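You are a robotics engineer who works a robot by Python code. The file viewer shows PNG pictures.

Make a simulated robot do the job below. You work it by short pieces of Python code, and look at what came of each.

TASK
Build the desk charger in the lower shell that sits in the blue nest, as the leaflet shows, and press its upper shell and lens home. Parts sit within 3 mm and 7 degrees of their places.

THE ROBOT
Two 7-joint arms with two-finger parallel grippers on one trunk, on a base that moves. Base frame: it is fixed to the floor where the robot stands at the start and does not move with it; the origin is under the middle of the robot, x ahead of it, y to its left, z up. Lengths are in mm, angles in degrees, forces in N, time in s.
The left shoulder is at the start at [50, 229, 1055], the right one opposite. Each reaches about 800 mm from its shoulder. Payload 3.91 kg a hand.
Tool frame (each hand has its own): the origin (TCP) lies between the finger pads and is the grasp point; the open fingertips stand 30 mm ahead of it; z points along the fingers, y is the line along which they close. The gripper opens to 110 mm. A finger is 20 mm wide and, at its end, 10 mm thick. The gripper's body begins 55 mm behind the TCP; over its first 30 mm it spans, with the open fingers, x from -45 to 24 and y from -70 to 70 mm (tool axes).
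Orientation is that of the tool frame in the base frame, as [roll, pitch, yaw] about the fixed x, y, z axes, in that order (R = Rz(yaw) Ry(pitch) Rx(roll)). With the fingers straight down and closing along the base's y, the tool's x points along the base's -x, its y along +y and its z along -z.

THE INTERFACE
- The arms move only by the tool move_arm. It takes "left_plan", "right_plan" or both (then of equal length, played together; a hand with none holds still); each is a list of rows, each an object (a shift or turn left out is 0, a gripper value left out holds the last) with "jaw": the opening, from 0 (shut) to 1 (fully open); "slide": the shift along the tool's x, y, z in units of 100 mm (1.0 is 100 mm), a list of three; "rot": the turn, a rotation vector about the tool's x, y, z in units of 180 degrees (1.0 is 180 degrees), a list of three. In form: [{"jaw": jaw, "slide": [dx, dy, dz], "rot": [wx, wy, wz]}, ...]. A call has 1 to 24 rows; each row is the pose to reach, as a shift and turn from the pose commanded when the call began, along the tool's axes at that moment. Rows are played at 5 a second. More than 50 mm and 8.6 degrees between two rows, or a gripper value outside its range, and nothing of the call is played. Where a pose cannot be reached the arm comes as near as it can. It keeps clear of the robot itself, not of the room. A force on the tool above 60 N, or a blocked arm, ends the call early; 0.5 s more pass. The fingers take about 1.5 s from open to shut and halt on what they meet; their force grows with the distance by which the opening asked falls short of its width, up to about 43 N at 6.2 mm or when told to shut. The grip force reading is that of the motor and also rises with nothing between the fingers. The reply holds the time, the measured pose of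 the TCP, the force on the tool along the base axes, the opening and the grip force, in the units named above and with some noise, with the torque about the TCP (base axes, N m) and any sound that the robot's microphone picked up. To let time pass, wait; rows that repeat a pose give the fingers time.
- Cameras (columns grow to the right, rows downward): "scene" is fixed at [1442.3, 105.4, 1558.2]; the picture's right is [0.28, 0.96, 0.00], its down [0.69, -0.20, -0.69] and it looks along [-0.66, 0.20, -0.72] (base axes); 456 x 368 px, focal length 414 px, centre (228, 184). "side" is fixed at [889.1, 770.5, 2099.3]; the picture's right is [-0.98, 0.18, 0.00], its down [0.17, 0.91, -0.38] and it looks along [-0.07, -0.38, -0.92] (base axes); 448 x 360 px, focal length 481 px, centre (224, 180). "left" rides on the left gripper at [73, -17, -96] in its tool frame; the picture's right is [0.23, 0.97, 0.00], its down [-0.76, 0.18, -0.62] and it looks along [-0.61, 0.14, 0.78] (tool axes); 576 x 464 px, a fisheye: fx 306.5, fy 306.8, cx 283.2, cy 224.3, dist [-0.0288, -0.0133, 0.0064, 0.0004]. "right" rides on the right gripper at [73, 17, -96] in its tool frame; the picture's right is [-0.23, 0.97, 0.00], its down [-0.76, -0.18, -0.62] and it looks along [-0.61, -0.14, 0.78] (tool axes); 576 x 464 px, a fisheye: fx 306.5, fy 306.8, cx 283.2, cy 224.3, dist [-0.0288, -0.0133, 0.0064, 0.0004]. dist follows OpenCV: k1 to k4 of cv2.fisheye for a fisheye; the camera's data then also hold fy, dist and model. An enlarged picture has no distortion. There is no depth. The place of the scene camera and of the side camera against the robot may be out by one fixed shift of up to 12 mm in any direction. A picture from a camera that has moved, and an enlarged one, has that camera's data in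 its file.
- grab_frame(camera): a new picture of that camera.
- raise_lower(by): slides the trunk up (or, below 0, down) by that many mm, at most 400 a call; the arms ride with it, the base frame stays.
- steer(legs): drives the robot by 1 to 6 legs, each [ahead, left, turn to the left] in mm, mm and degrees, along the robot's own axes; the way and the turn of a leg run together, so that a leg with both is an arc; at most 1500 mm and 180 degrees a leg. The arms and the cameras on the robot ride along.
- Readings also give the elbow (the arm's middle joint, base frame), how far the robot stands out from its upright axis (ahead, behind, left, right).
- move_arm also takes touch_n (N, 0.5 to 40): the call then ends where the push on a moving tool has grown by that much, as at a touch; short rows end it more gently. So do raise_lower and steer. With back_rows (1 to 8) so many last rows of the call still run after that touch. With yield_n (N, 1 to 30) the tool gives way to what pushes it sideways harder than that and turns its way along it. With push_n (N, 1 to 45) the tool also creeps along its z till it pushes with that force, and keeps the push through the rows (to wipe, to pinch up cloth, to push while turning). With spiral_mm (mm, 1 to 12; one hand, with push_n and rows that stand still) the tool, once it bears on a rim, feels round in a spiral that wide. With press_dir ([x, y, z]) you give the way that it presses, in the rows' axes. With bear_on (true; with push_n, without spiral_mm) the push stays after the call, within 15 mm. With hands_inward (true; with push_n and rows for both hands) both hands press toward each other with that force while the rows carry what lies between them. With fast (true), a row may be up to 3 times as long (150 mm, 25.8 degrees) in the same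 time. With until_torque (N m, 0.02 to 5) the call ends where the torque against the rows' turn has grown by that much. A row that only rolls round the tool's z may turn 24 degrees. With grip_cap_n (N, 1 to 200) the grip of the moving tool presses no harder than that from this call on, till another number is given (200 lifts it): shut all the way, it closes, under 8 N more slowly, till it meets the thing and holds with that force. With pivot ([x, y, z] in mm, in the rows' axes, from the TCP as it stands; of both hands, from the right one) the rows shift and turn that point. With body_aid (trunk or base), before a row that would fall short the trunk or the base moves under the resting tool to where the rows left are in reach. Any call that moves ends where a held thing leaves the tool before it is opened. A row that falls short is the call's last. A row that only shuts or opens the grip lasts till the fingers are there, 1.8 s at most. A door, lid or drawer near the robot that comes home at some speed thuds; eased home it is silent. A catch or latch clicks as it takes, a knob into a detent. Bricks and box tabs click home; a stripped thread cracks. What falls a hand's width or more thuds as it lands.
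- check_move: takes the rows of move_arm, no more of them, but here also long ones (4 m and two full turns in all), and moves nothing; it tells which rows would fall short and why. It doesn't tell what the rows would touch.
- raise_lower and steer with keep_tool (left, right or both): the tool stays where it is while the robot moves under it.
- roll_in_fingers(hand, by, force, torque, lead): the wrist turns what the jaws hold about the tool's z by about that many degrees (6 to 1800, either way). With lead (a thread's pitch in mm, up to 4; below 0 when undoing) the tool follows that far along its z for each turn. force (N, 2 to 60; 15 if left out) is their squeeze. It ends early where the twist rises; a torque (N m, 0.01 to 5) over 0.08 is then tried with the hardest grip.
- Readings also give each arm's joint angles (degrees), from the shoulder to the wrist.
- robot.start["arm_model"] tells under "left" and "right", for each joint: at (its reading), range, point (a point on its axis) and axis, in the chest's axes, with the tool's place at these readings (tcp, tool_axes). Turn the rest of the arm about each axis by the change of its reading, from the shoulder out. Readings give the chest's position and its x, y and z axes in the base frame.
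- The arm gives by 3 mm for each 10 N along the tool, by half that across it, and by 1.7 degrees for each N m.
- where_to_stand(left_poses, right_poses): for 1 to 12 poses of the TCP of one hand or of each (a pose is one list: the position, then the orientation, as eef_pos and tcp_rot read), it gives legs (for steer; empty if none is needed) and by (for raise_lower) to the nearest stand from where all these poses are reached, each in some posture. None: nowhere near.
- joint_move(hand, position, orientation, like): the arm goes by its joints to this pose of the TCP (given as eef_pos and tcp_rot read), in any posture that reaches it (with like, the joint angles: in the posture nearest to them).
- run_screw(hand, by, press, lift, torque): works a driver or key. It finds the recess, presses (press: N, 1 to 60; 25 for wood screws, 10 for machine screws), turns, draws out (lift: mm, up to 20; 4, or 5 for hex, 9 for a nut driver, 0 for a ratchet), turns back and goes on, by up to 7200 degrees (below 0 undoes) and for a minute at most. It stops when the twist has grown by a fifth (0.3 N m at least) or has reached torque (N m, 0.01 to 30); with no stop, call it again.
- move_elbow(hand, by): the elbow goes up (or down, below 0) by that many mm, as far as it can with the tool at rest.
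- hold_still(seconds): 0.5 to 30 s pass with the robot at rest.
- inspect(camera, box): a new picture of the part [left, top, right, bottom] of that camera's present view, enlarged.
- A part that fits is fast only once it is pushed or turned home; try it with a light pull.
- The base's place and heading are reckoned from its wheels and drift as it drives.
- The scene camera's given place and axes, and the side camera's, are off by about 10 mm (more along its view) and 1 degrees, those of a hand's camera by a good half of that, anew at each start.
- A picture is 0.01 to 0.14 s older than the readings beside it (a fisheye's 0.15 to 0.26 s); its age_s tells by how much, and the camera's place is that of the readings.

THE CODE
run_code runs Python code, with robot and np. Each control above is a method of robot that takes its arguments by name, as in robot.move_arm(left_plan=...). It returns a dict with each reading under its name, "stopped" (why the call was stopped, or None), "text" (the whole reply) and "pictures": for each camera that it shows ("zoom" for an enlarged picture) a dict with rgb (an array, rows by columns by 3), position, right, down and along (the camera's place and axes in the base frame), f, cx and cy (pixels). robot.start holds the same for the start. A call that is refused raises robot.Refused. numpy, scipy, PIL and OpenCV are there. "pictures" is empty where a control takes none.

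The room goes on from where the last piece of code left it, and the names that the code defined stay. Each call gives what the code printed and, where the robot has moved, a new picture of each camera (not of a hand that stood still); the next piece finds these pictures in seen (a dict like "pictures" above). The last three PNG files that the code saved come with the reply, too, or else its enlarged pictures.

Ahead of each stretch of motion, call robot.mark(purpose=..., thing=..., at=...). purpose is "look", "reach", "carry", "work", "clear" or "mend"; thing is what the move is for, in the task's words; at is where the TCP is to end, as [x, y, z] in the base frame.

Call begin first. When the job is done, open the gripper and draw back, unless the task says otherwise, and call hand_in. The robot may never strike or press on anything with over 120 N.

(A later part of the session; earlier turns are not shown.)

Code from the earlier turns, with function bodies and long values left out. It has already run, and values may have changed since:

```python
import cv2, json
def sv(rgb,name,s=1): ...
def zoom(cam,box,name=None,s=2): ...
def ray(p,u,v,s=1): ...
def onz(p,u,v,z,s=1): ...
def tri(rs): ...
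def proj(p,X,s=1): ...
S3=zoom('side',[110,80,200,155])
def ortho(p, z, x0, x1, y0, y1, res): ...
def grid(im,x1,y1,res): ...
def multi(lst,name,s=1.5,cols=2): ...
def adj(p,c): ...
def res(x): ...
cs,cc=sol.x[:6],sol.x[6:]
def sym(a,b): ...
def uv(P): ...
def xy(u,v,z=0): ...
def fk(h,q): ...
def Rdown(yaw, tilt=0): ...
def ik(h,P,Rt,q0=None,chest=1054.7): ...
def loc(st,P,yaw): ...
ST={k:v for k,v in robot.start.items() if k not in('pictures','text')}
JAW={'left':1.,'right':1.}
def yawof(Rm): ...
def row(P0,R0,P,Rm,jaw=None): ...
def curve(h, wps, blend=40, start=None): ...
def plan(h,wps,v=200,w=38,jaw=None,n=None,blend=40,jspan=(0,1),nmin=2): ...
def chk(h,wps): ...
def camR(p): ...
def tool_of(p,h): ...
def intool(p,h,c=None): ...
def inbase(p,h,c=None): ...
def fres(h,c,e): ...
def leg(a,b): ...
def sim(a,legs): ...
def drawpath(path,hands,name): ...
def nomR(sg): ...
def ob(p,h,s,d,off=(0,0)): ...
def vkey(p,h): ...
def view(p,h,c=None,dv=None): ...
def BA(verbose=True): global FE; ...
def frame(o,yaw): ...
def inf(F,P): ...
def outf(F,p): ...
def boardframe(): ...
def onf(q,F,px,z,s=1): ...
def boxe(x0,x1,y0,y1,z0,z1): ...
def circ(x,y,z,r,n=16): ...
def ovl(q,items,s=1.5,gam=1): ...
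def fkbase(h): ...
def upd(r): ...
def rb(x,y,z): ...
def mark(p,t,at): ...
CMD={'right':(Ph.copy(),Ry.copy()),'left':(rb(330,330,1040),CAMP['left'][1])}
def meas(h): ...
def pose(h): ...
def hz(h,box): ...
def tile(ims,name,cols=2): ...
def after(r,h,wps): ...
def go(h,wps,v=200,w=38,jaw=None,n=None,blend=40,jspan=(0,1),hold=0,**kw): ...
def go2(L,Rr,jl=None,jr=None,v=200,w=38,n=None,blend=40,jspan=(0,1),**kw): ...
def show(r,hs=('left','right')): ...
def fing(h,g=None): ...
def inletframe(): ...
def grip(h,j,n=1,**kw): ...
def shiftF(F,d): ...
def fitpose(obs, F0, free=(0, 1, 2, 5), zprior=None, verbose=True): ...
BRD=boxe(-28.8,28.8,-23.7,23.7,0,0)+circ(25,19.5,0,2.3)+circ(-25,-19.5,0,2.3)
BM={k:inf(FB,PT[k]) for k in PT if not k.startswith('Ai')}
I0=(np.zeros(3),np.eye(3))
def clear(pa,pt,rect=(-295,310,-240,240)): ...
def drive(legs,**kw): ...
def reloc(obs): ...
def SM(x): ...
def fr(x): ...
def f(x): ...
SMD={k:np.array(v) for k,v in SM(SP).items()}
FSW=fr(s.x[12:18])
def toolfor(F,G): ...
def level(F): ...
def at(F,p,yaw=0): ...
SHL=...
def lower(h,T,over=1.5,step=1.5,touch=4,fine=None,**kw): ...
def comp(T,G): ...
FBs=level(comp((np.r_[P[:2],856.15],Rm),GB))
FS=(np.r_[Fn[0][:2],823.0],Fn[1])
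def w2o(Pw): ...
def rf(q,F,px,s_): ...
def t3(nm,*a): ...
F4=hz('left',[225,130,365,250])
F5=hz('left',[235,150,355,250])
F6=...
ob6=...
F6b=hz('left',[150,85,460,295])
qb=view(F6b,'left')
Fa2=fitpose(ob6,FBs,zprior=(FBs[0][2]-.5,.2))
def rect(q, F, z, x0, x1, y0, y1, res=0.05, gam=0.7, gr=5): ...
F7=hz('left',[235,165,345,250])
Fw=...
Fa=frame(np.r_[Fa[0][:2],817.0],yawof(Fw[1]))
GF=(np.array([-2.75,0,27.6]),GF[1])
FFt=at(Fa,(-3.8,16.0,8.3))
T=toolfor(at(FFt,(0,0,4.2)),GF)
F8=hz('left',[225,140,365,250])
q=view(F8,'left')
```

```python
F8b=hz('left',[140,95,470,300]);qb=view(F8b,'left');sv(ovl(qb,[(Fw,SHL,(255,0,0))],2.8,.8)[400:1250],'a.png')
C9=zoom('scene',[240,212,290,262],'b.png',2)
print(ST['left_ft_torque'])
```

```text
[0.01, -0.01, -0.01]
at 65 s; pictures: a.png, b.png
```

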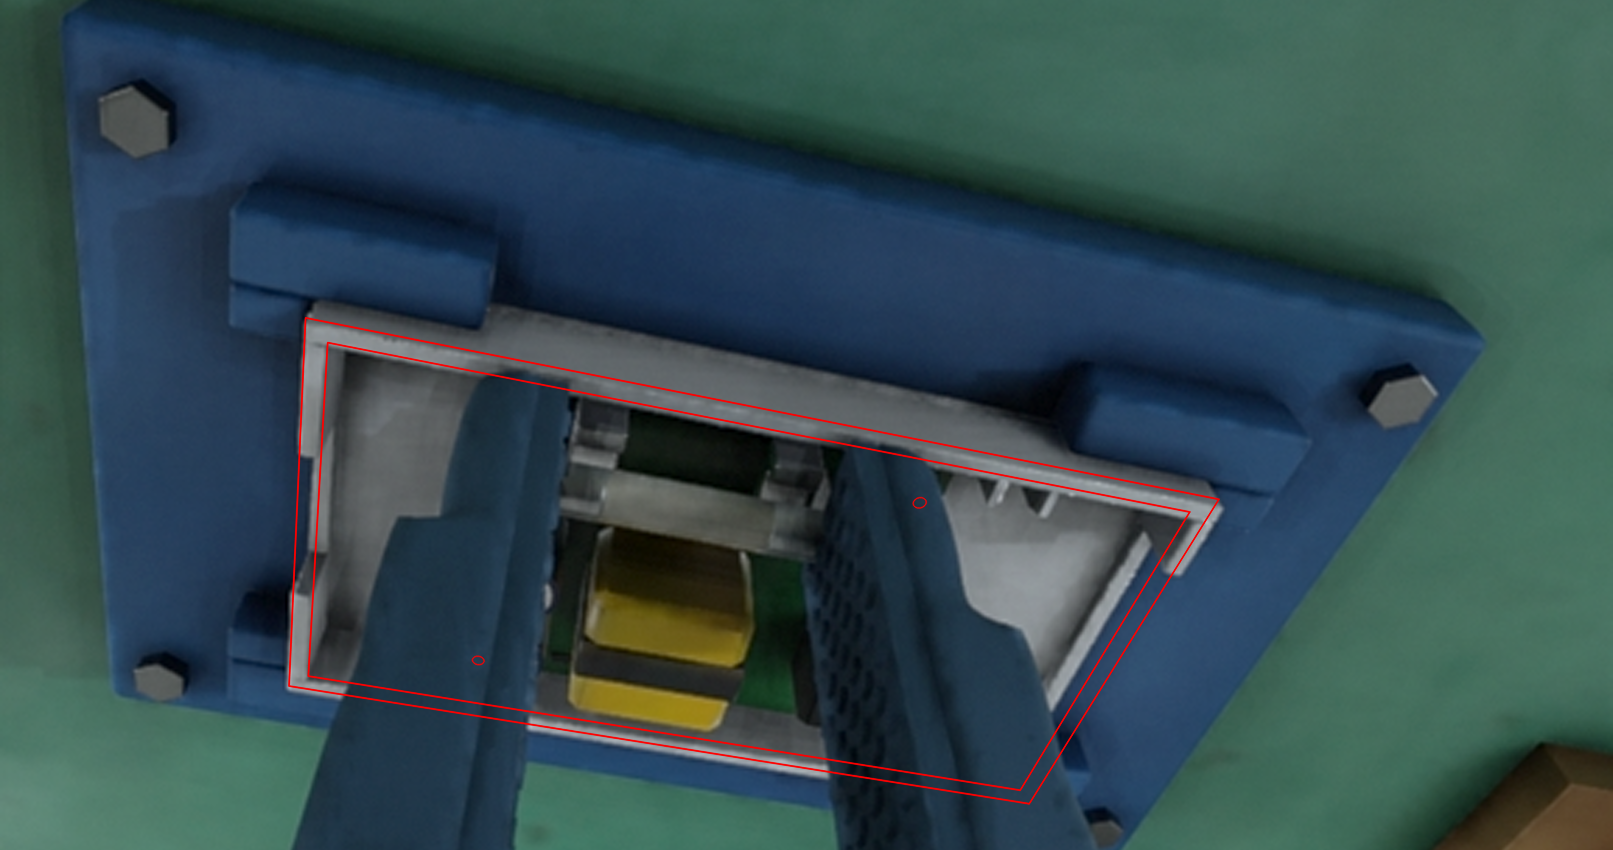

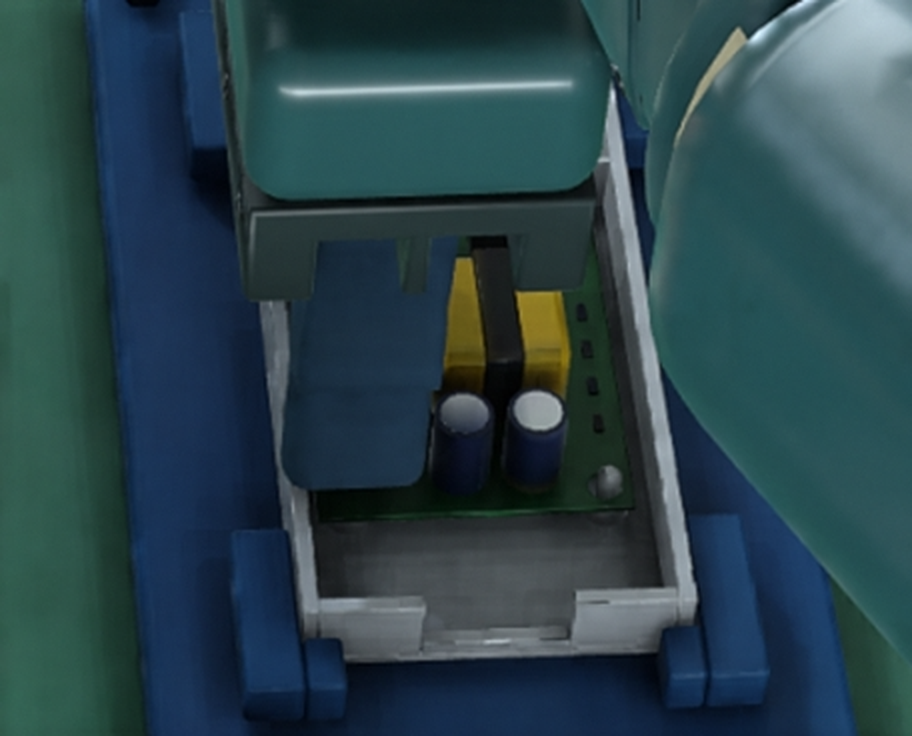

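```python
Fw2=fitpose([(qb,SMD[k],(np.array(p)+[0,400])/2.8) for k,p in dict(bmp=(133,121),bpp=(1401,400),bmm=(158,679),cmp=(306,322),cpp=(1222,508),cmm=(287,688)).items()],FS)
P,Rm=pose('left');print('tcp in shell',inf(Fw2,P),'tips above board',inf(Fw2,P)[2]-30+5.7)
qc=adj(C9,cc)
print([onf(qc,FSW,p,0,2) for p in[(304,604),(694,591)]])
def onx(q,F,px,x,s=1):
    o,d=rf(q,F,px,s);return o+d*(x-o[0])/d[0]
for x in(-27,-30,-33):print(x,[onx(qc,FSW,p,x,2) for p in[(282,455),(429,455),(355,487)]])
print('cap',onf(qc,FSW,(464,412),9.5,2),onf(qc,FSW,(537,410),9.5,2))
q=view(F8,'left');print('jaw',[inf(Fw2,onz(q,*p,Fw2[0][2]+z,2))+[4.9,0,0] for p,z in[((330,366+250),1.9),((330,330+250),1.9),((720,442+250),1.9)]])
for z in(4,5,6,7):print(z+5.7,[onf(q,Fw2,p,z,2)+[4.9,0,0] for p in[(348,453+250),(680,521+250)]])
```

```text
fit [953.05 349.6  824.51] yaw 166.09 tilt [0. 0.] rms 0.62 max 1.1
tcp in shell [-8.93 19.61 32.59] tips above board 8.292140340170537
[array([-52.18,  28.98,  -0.  ]), array([-52.29, -28.13,   0.  ])]
-27 [array([-27.  ,  30.01,   1.81]), array([-27.  ,   8.04,   0.55]), array([-27.  ,  18.61,  -6.95])]
-30 [array([-30.  ,  30.51,   6.02]), array([-30.  ,   8.67,   4.77]), array([-30.  ,  19.17,  -2.7 ])]
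-33 [array([-33.  ,  31.01,  10.23]), array([-33.  ,   9.29,   8.98]), array([-33.  ,  19.73,   1.56])]
cap [-25.88   3.37   9.5 ] [-25.96  -7.45   9.5 ]
jaw [array([-15.89,  21.04,   1.9 ]), array([-16.37,  23.49,   1.9 ]), array([ 7.91, 21.06,  1.9 ])]
9.7 [array([-13.85,  16.64,   4.  ]), array([ 6.66, 16.3 ,  4.  ])]
10.7 [array([-13.94,  17.34,   5.  ]), array([ 6.39, 17.01,  5.  ])]
11.7 [array([-14.03,  18.05,   6.  ]), array([ 6.12, 17.72,  6.  ])]
12.7 [array([-14.12,  18.76,   7.  ]), array([ 5.85, 18.43,  7.  ])]
at 65 s; pictures: none, as the robot has not moved
```

```python
fk0=fkbase('left')[0];P,Rm=pose('left');Pn=P-[0,0,3.5]+FS[1][:,1]*-.4;mark('work','fuse',Pn)
r=go('left',[(Pn,Rm)],n=4,hold=2);print('sank',fk0-fkbase('left')[0])
F9=hz('left',[225,140,365,250]);sv(ovl(F9,[],2,.7)[250:950],'a.png')
```

```text
left raw [958.  329.4 856.4] fk [956.77 330.75 856.99] cmd [957.1  328.81 853.6 ] yaw -103.30 F [1.0, 0.8, 6.7] T [0.04, 0.02, 0.01] gap 30.8 grip 20.8 q [ 109.   36. -112.  122.  -82.   73.   81.] elb 1133.3
t 66.4 chest z 1055.3 stopped: None {'left_mean force': [0.32, 0.76, 7.18], 'right_mean force': [-0.16, 0.25, -0.19]}
sank [ 0.06 -0.6   1.57]
at 66 s; pictures: scene, side, a.png
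```

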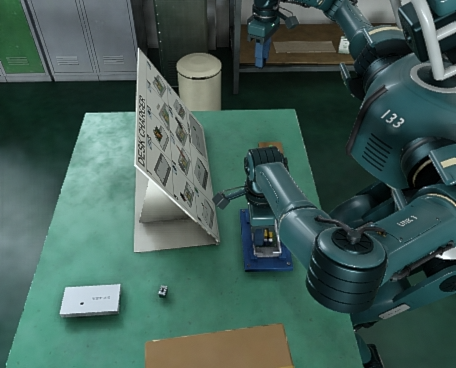

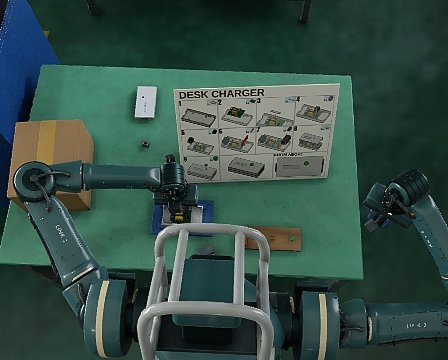

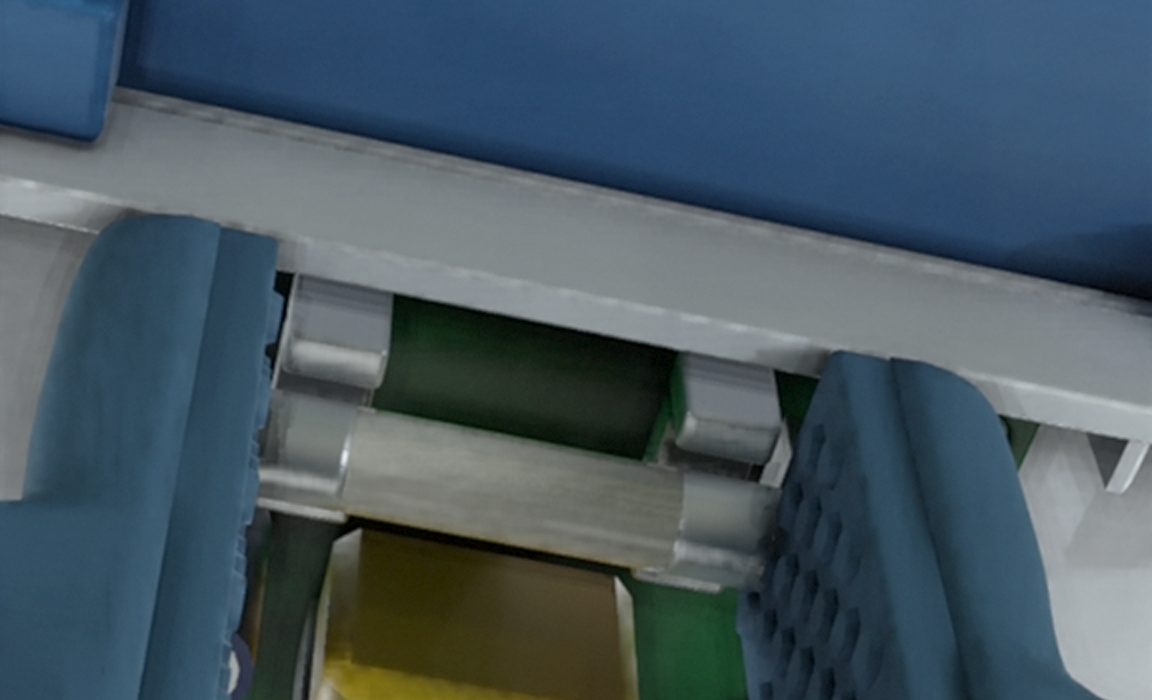

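```python
P,Rm=pose('left');Pn=P-[0,0,3]
r=go('left',[(Pn,Rm)],n=3,hold=2);print('sank',fk0-fkbase('left')[0])
F9=hz('left',[225,140,365,250]);sv(ovl(F9,[],2,.7)[250:950],'a.png')
```

```text
left raw [957.9 329.3 856.1] fk [956.85 330.04 856.31] cmd [957.1  328.81 850.6 ] yaw -103.30 F [2.7, 2.3, 13.1] T [0.1, -0.02, -0.02] gap 30.8 grip 20.4 q [ 109.   36. -112.  121.  -82.   73.   81.] elb 1131.0
t 67.5 chest z 1054.8 stopped: None {'left_mean force': [2.63, 3.54, 12.38], 'right_mean force': [-0.11, -0.35, -0.54]}
sank [-0.02  0.11  2.25]
at 68 s; pictures: scene, side, a.png
```

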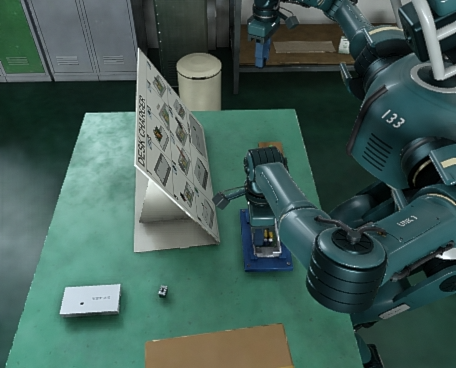

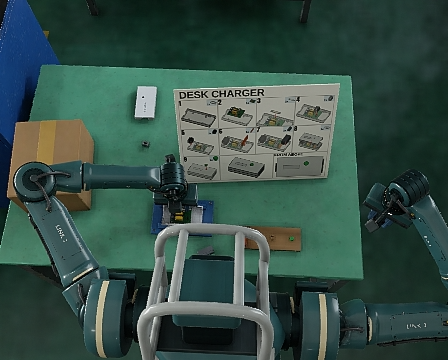

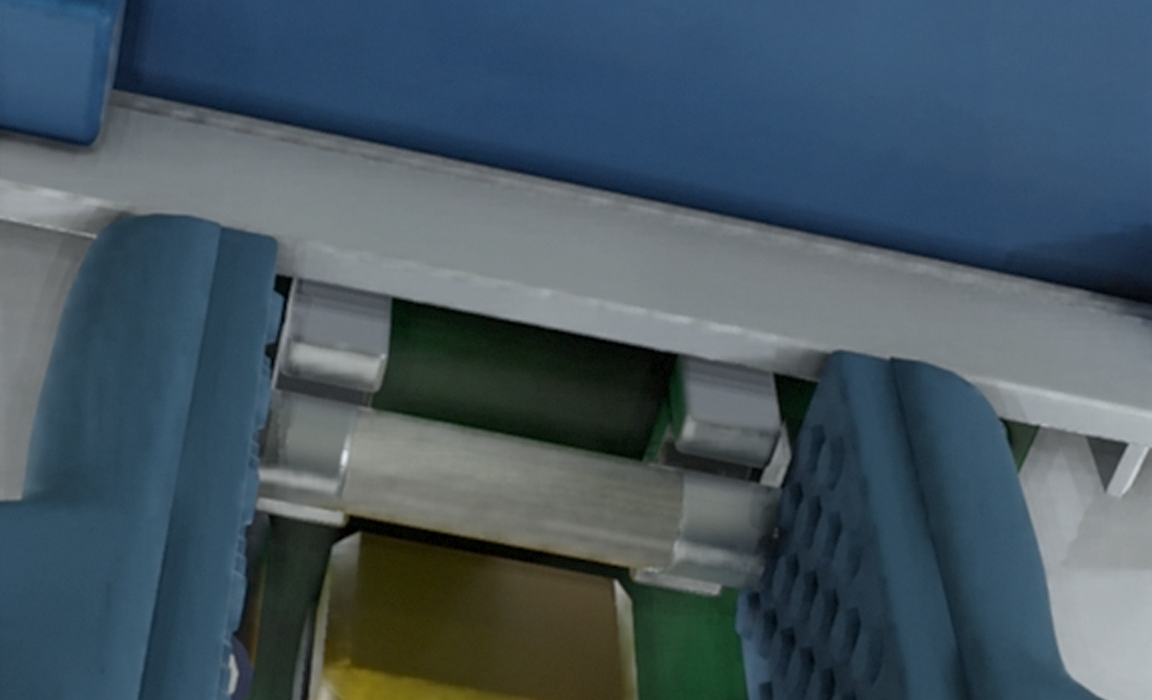

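```python
P,Rm=pose('left');P1=np.r_[P[:2],855.8];P0,R0=P,Rm
rows=[row(P0,R0,np.r_[P[:2],853.5],Rm),row(P0,R0,P1,Rm),row(P0,R0,P1,Rm,37/110),row(P0,R0,P1+[0,0,5],Rm),row(P0,R0,P1+[0,0,9],Rm),row(P0,R0,P1+[0,0,9],Rm,12/110)]
r=upd(robot.move_arm(left_plan=rows,grip_cap_n=200));JAW['left']=12/110;CMD['left']=(P1+[0,0,9],Rm);show(r,['left'])
F10=hz('left',[225,140,365,250]);sv(ovl(F10,[],2,.7)[150:950],'a.png')
```

```text
left raw [957.4 329.  865. ] fk [956.1  328.45 865.39] cmd [957.1  328.81 864.8 ] yaw -103.70 F [0.5, 0.1, 0.4] T [-0.01, 0.0, 0.01] gap 11.5 grip 0.0 q [ 110.   37. -112.  121.  -81.   74.   80.] elb 1134.8
t 69.8 chest z 1053.8 stopped: None {}
at 70 s; pictures: scene, left, side, a.png
```

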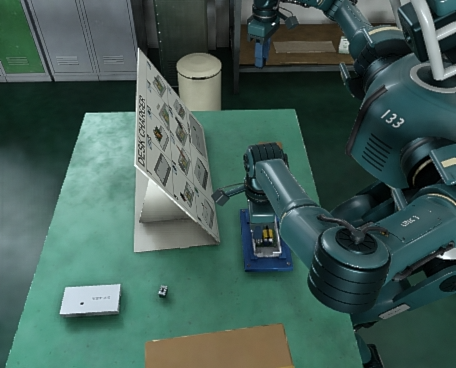

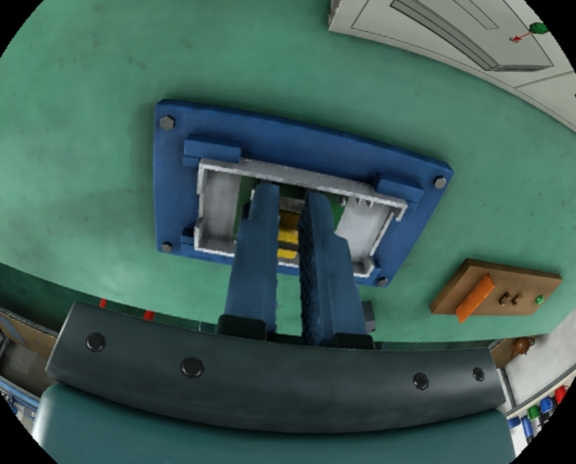

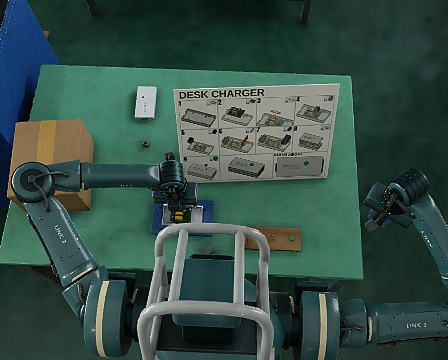

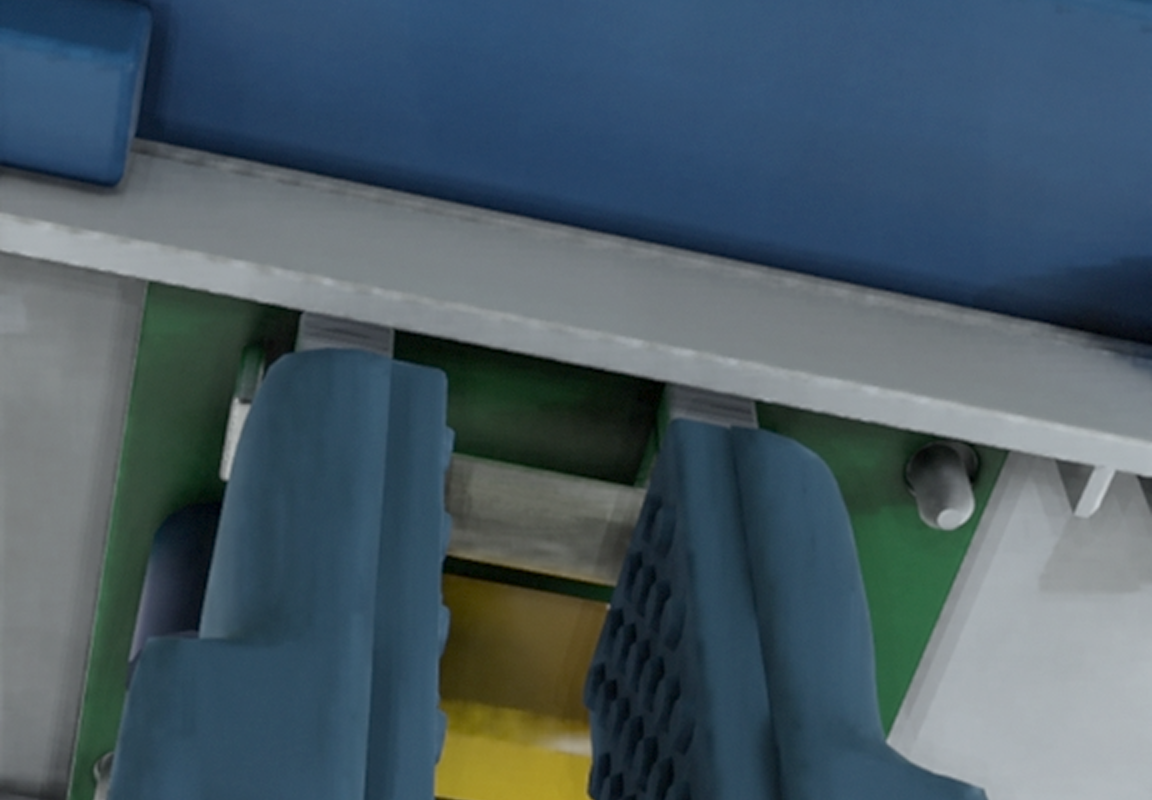

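```python
P,Rm=pose('left');Pn=np.r_[P[:2],853.0]
r=go('left',[(Pn,Rm)],n=6,hold=2);print(r['text'][-200:])
F11=hz('left',[225,140,365,250]);sv(ovl(F11,[],2,.7)[150:950],'a.png')
```

```text
left raw [956.8 329.7 858.2] fk [956.32 328.38 858.98] cmd [957.1  328.81 853.  ] yaw -103.60 F [1.1, -1.0, 12.0] T [0.02, -0.07, -0.01] gap 11.5 grip 0.0 q [ 109.   36. -113.  121.  -82.   73.   81.] elb 1132.8
t 71.5 chest z 1056.4 stopped: None {'left_mean force': [0.55, -0.67, 12.23], 'right_mean force': [0.1, 0.03, -0.34], 'heard': 'snap'}
28.8, 710.5, -104.0]
stands out: [464.0, 295.0, 465.0, 600.0]
chest position: [928.4, 710.3, 1056.4]
chest axes: [[-0.2367, -0.9716, 0.0006], [0.9716, -0.2367, 0.0002], [0.0, 0.0007, 1.0]]
heard: snap
at 72 s; pictures: scene, left, side, a.png
```

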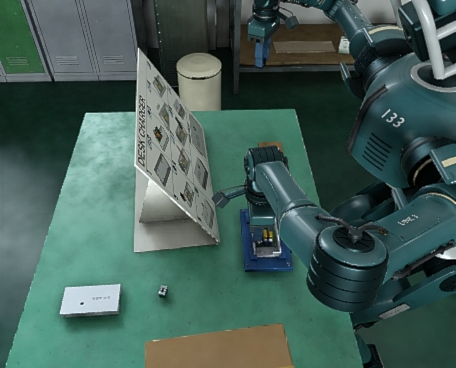

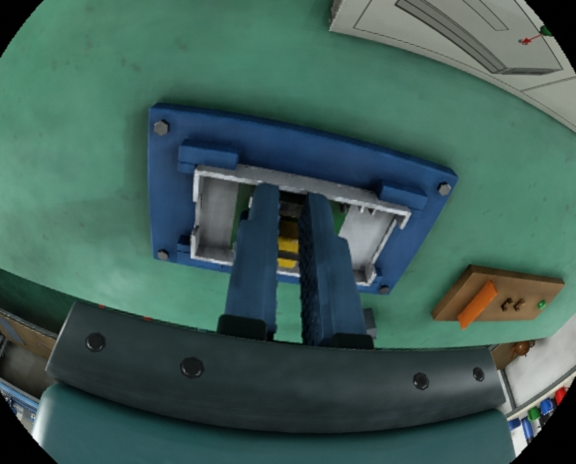

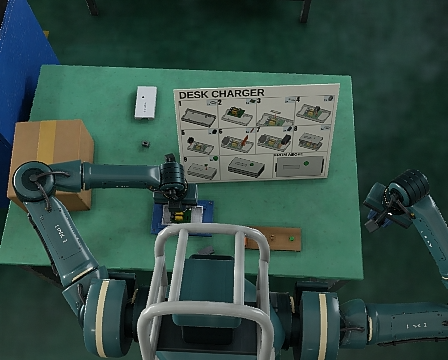

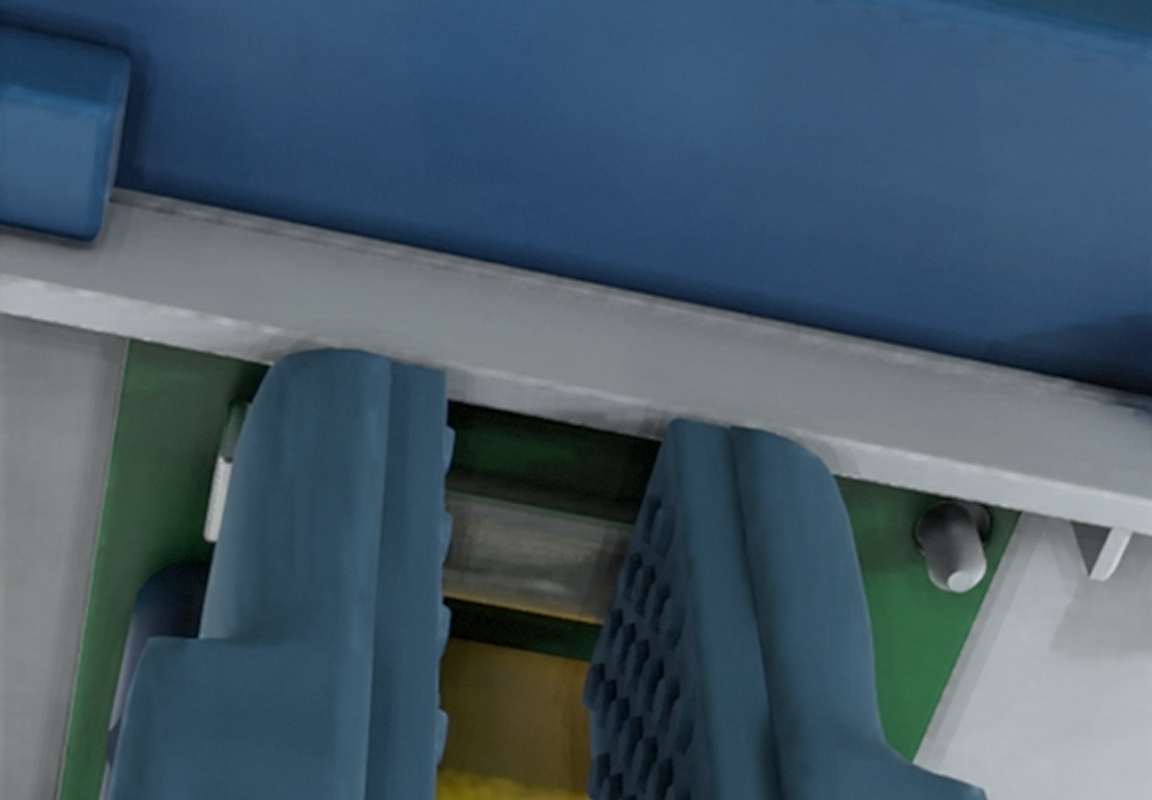

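```python
qs=adj(S3,cs);hc=np.array([onz(qs,*p,815.9,2.5) for p in[(414,728),(494,744),(481,787),(401,770)]]);d=hc[0]-hc[1]+hc[3]-hc[2]
yh=np.degrees(np.arctan2(d[1],d[0]));print(hc,yh,np.linalg.norm(d)/2,np.linalg.norm(hc[0]-hc[3]+hc[1]-hc[2])/2)
Ph=w2o(hc.mean(0));Rh=Rdown(yh-90);print(Ph)
P,Rm=pose('left');sx,sy=FS[1][:,0],FS[1][:,1]
mark('reach','heat sink',Ph+[0,0,24])
r=go('left',[(np.r_[P[:2],905],Rm),(np.r_[(Ph-sy*170)[:2],920],Rh),(Ph+[0,0,85],Rh),(Ph+[0,0,52],Rh)],v=170,blend=45,jaw=34/110,jspan=(.3,.4),hold=2)
H1=hz('left',[235,115,345,215]);sv(ovl(view(H1,'left'),[(frame(Ph,yh-90),boxe(-6.5,6.5,-10,10,-15,0),(255,0,0))],1.7,.7),'a.png')
C9=zoom('scene',[240,212,290,262],'b.png',2)
```

```text
[[1005.61   91.2   815.9 ]
 [ 986.77   99.25  815.9 ]
 [ 991.43  110.39  815.9 ]
 [1010.18  102.1   815.9 ]] -23.496921443310292 20.49453125613185 11.944979896983765
[1025.3   106.73  814.39]
left raw [1025.7  108.   865.8] fk [1024.08  108.51  866.02] cmd [1025.3   106.73  866.39] yaw -113.60 F [0.7, 0.3, -1.0] T [0.01, 0.02, 0.01] gap 34.0 grip 0.1 q [ 102.   35. -110.   74.  -77.   80.   26.] elb 1106.2
t 74.4 chest z 1056.1 stopped: None {'left_mean force': [0.11, -0.07, -0.53], 'right_mean force': [0.24, 0.09, 0.42]}
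at 74 s; pictures: scene, left, side, a.png, b.png
```

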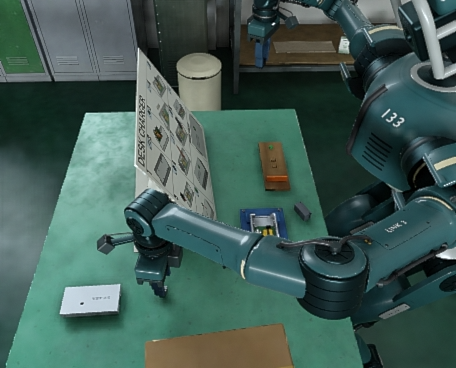

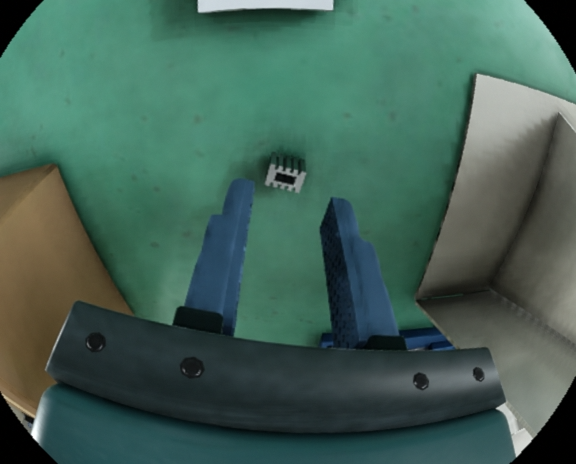

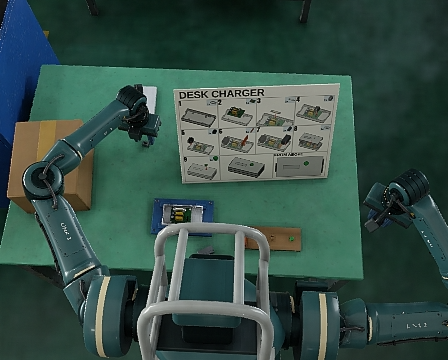

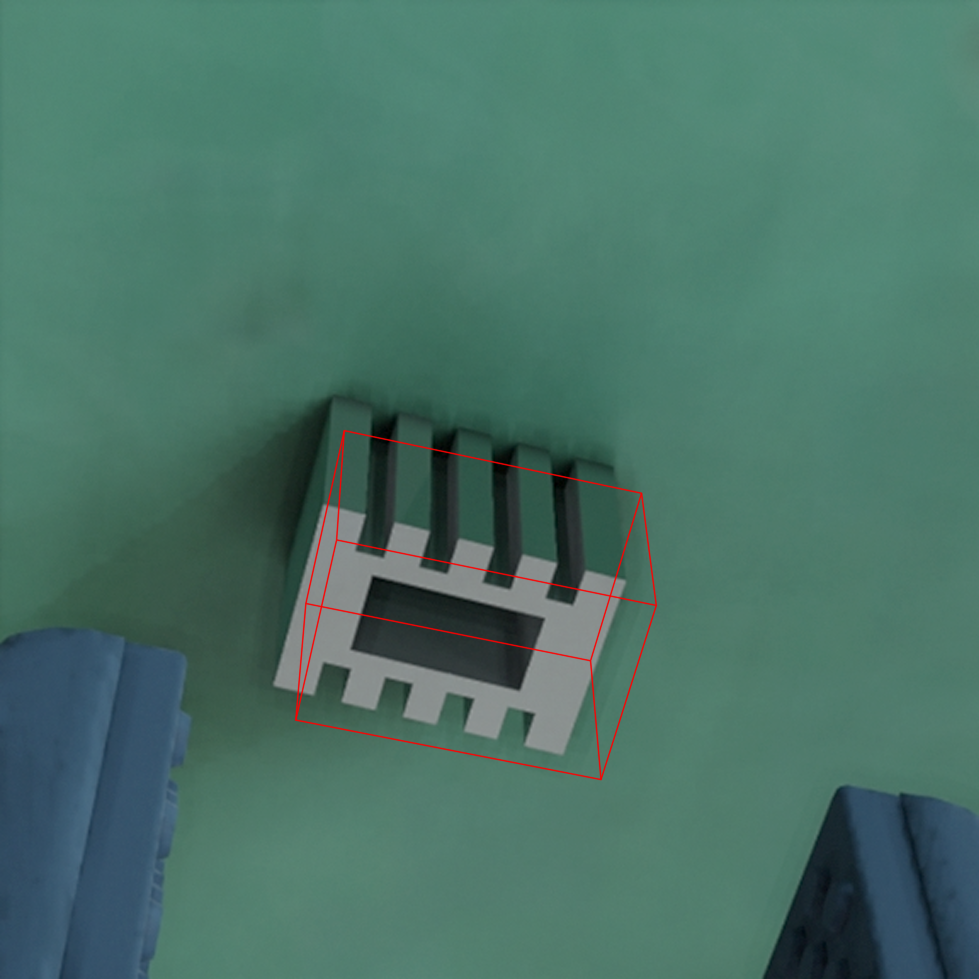

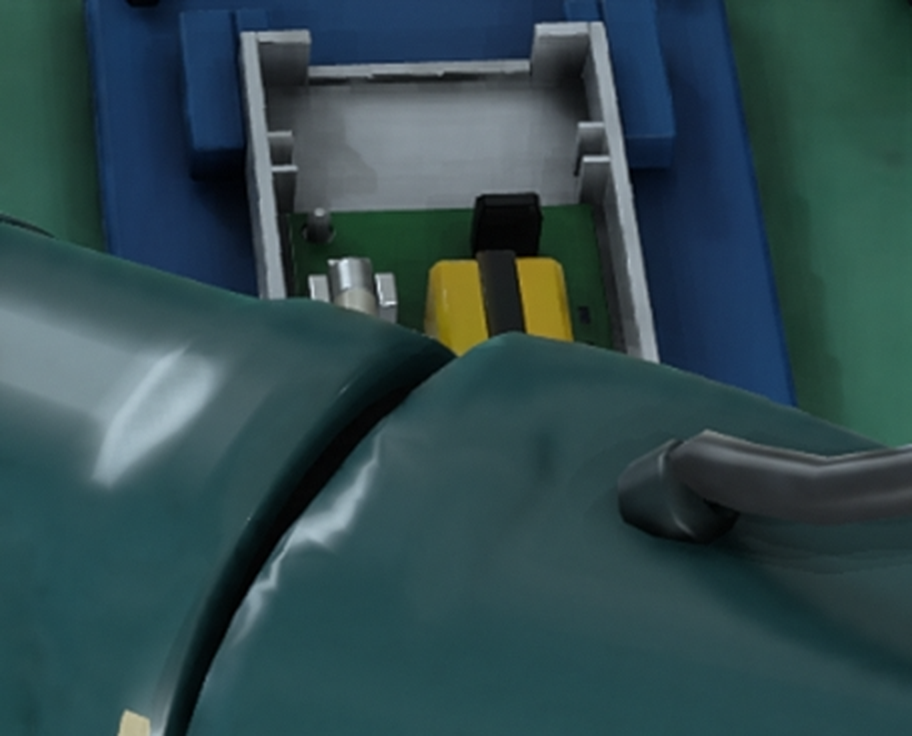

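```python
q=view(H1,'left');top=[(324,505),(626,580),(563,755),(274,685)];slot=[(372,576),(544,619),(520,690),(351,649)];bot=[(333,396),(613,466)]
for z in(813,814.4,816):
    c=np.array([onz(q,*p,z,1.7) for p in top]);d=c[1]-c[0]+c[2]-c[3];F=frame(c.mean(0),np.degrees(np.arctan2(d[1],d[0]))+90)
    o,dd=rf(q,F,bot[0],1.7);o2,d2=rf(q,F,bot[1],1.7);xx=inf(F,c[0])[0]
    print(z,F[0],yawof(F[1]),[inf(F,p) [:2] for p in c],[onf(q,F,p,0,1.7)[:2] for p in slot],o+dd*(xx-o[0])/dd[0],o2+d2*(xx-o2[0])/d2[0])
sv(np.hstack([zoom('scene',[140,268,190,308])['rgb'][:360],zoom('side',[125,125,175,165])['rgb'][:360]]),'a.png',1.5)
```

```text
813 [1026.63  105.12  813.  ] -116.2063881799328 [array([6.52, 9.57]), array([ 6.58, -9.56]), array([-6.58, -9.6 ]), array([-6.52,  9.59])] [array([2.65, 5.56]), array([ 2.62, -5.5 ]), array([-2.67, -5.53]), array([-2.68,  5.53])] [  6.52   9.55 -15.35] [  6.52  -9.59 -15.72]
814.4 [1026.49  104.33  814.4 ] -116.2063881799328 [array([6.45, 9.47]), array([ 6.51, -9.46]), array([-6.51, -9.5 ]), array([-6.45,  9.49])] [array([2.62, 5.51]), array([ 2.59, -5.44]), array([-2.65, -5.47]), array([-2.65,  5.48])] [  6.45   9.46 -15.2 ] [  6.45  -9.49 -15.56]
816 [1026.32  103.43  816.  ] -116.20638817993274 [array([6.38, 9.37]), array([ 6.44, -9.35]), array([-6.44, -9.39]), array([-6.38,  9.38])] [array([2.59, 5.45]), array([ 2.56, -5.38]), array([-2.62, -5.41]), array([-2.62,  5.42])] [  6.38   9.35 -15.02] [  6.38  -9.38 -15.38]
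at 74 s; pictures: a.png
```

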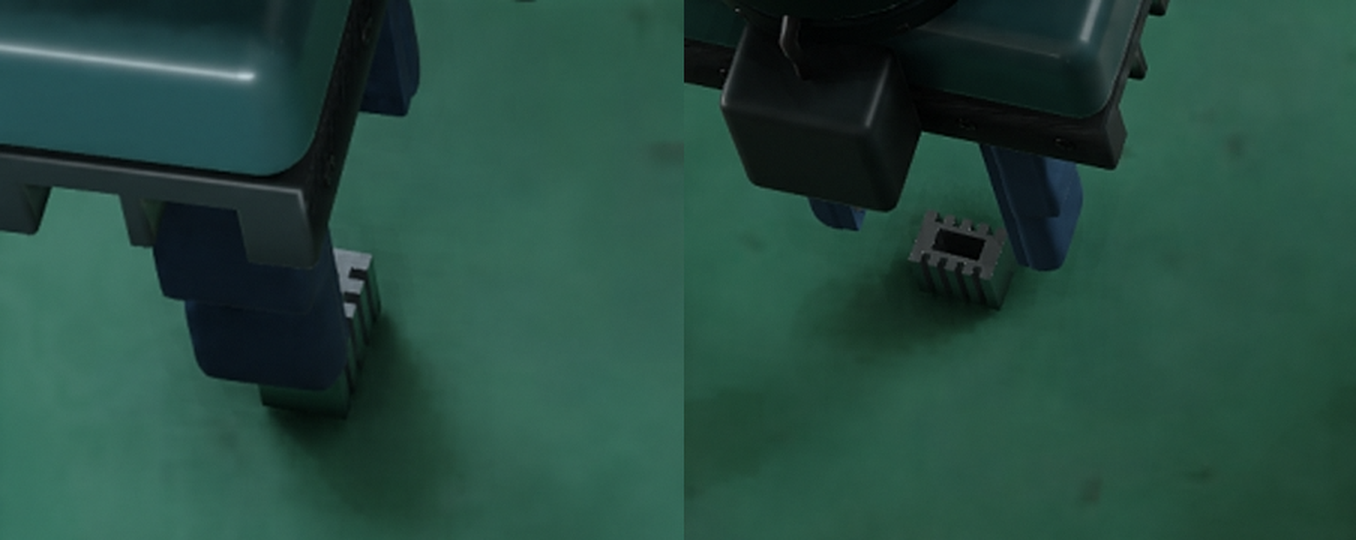

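```python
FHS=frame((1026.5,104.3,814.4),-116.2);Rh=Rdown(-116.2);Pg=outf(FHS,(3,0,23.7))
r=go('left',[(Pg+[0,0,14],Rh),(Pg,Rh)],v=55,blend=8,jaw=27/110,jspan=(0,.2),hold=0)
r=grip('left',0)
H2=hz('left',[240,150,345,250]);sv(rect(intool(H2,'left'),I0,24,-14,20,-20,20,.045),'a.png')
```

```text
left raw [1024.7  100.9  837.7] fk [1024.28  102.02  837.71] cmd [1025.18  101.61  838.1 ] yaw -116.10 F [-0.4, -0.4, -0.4] T [-0.04, 0.0, 0.0] gap 27.3 grip 0.0 q [  99.   34. -111.   71.  -78.   78.   22.] elb 1093.0
t 75.7 chest z 1056.1 stopped: None {}
left raw [1024.6  100.9  837.6] fk [1024.28  102.02  837.71] cmd [1025.18  101.61  838.1 ] yaw -116.10 F [0.2, -0.9, -0.3] T [0.0, 0.02, -0.01] gap 18.2 grip 42.9 q [  99.   34. -111.   71.  -78.   78.   22.] elb 1089.8
t 76.5 chest z 1056.1 stopped: None {'left_mean force': [-0.37, 0.12, 0.0], 'right_mean force': [0.47, 0.15, -0.15]}
at 77 s; pictures: scene, left, side, a.png
```

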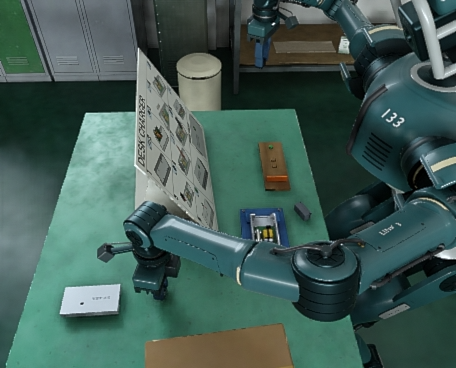

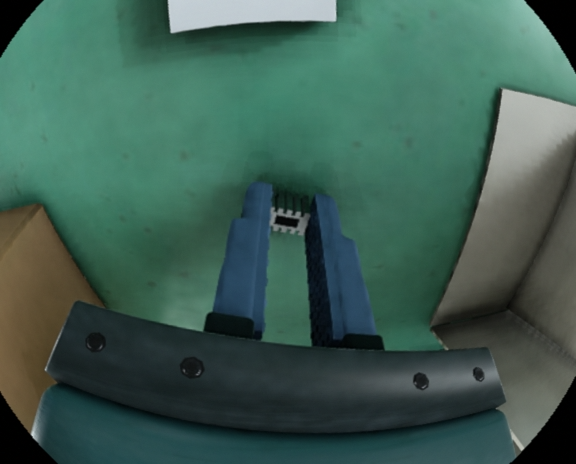

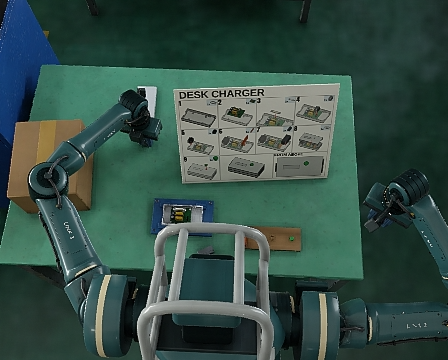

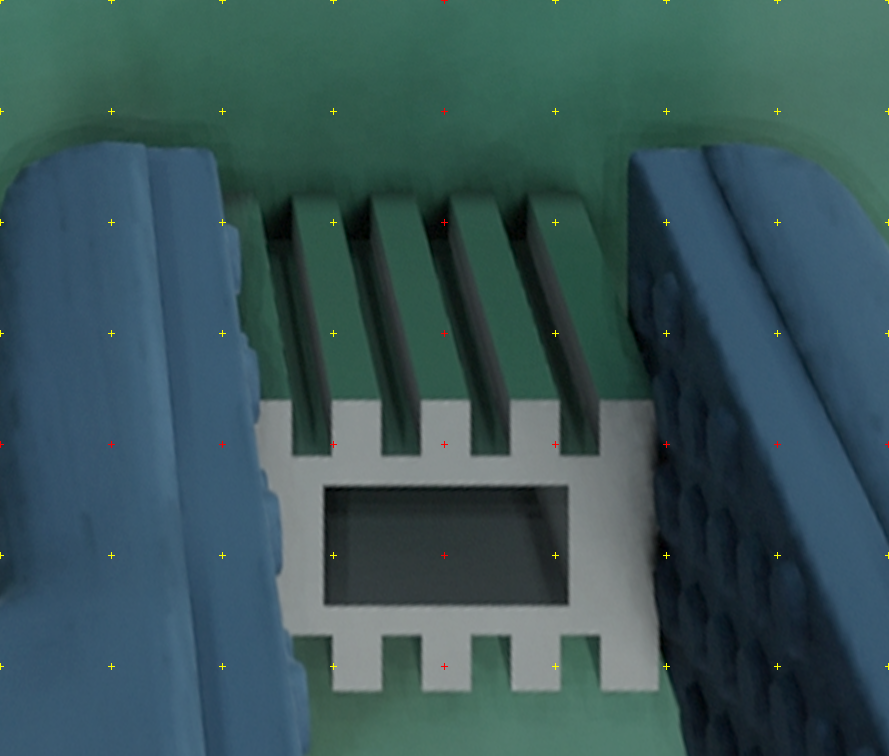

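```python
GH=(np.array([-4.25,0,23.6]),np.diag([1,-1,-1.]));P,Rm=pose('left')
FBe=frame(outf(FBs,(0,.6,0)),166.4)
TH=lambda F,dz:toolfor(at(F,(20.1,-9.1,15.4+dz)),GH)
mark('carry','heat sink',TH(FBe,0)[0])
r=go('left',[(np.r_[(P-sy*15)[:2],905],Rm),(np.r_[(P-sy*180)[:2],920],Rdown(-135)),TH(FBe,50),TH(FBe,19)],v=170,blend=45,hold=2)
H3=hz('left',[215,40,400,260]);sv(ovl(view(H3,'left'),[(FBe,BRD+boxe(18,22.1,-14.1,-4.1,0,0),(255,0,0)),(FS,SHL,(255,0,0))],2.3,.7),'a.png')
C9=zoom('scene',[240,205,290,255],'b.png',2)
```

```text
left raw [937.9 363.5 876.3] fk [936.63 364.17 877.75] cmd [936.27 363.77 875.31] yaw 166.70 F [-0.2, -0.4, -0.5] T [0.02, -0.01, 0.02] gap 18.2 grip 42.4 q [ 107.   33. -105.  125.  -81.   77.   -1.] elb 1127.9
t 80.4 chest z 1056.2 stopped: None {'left_mean force': [0.0, 0.14, -0.53], 'right_mean force': [-0.46, 0.08, -0.28]}
at 80 s; pictures: scene, left, side, a.png, b.png
```

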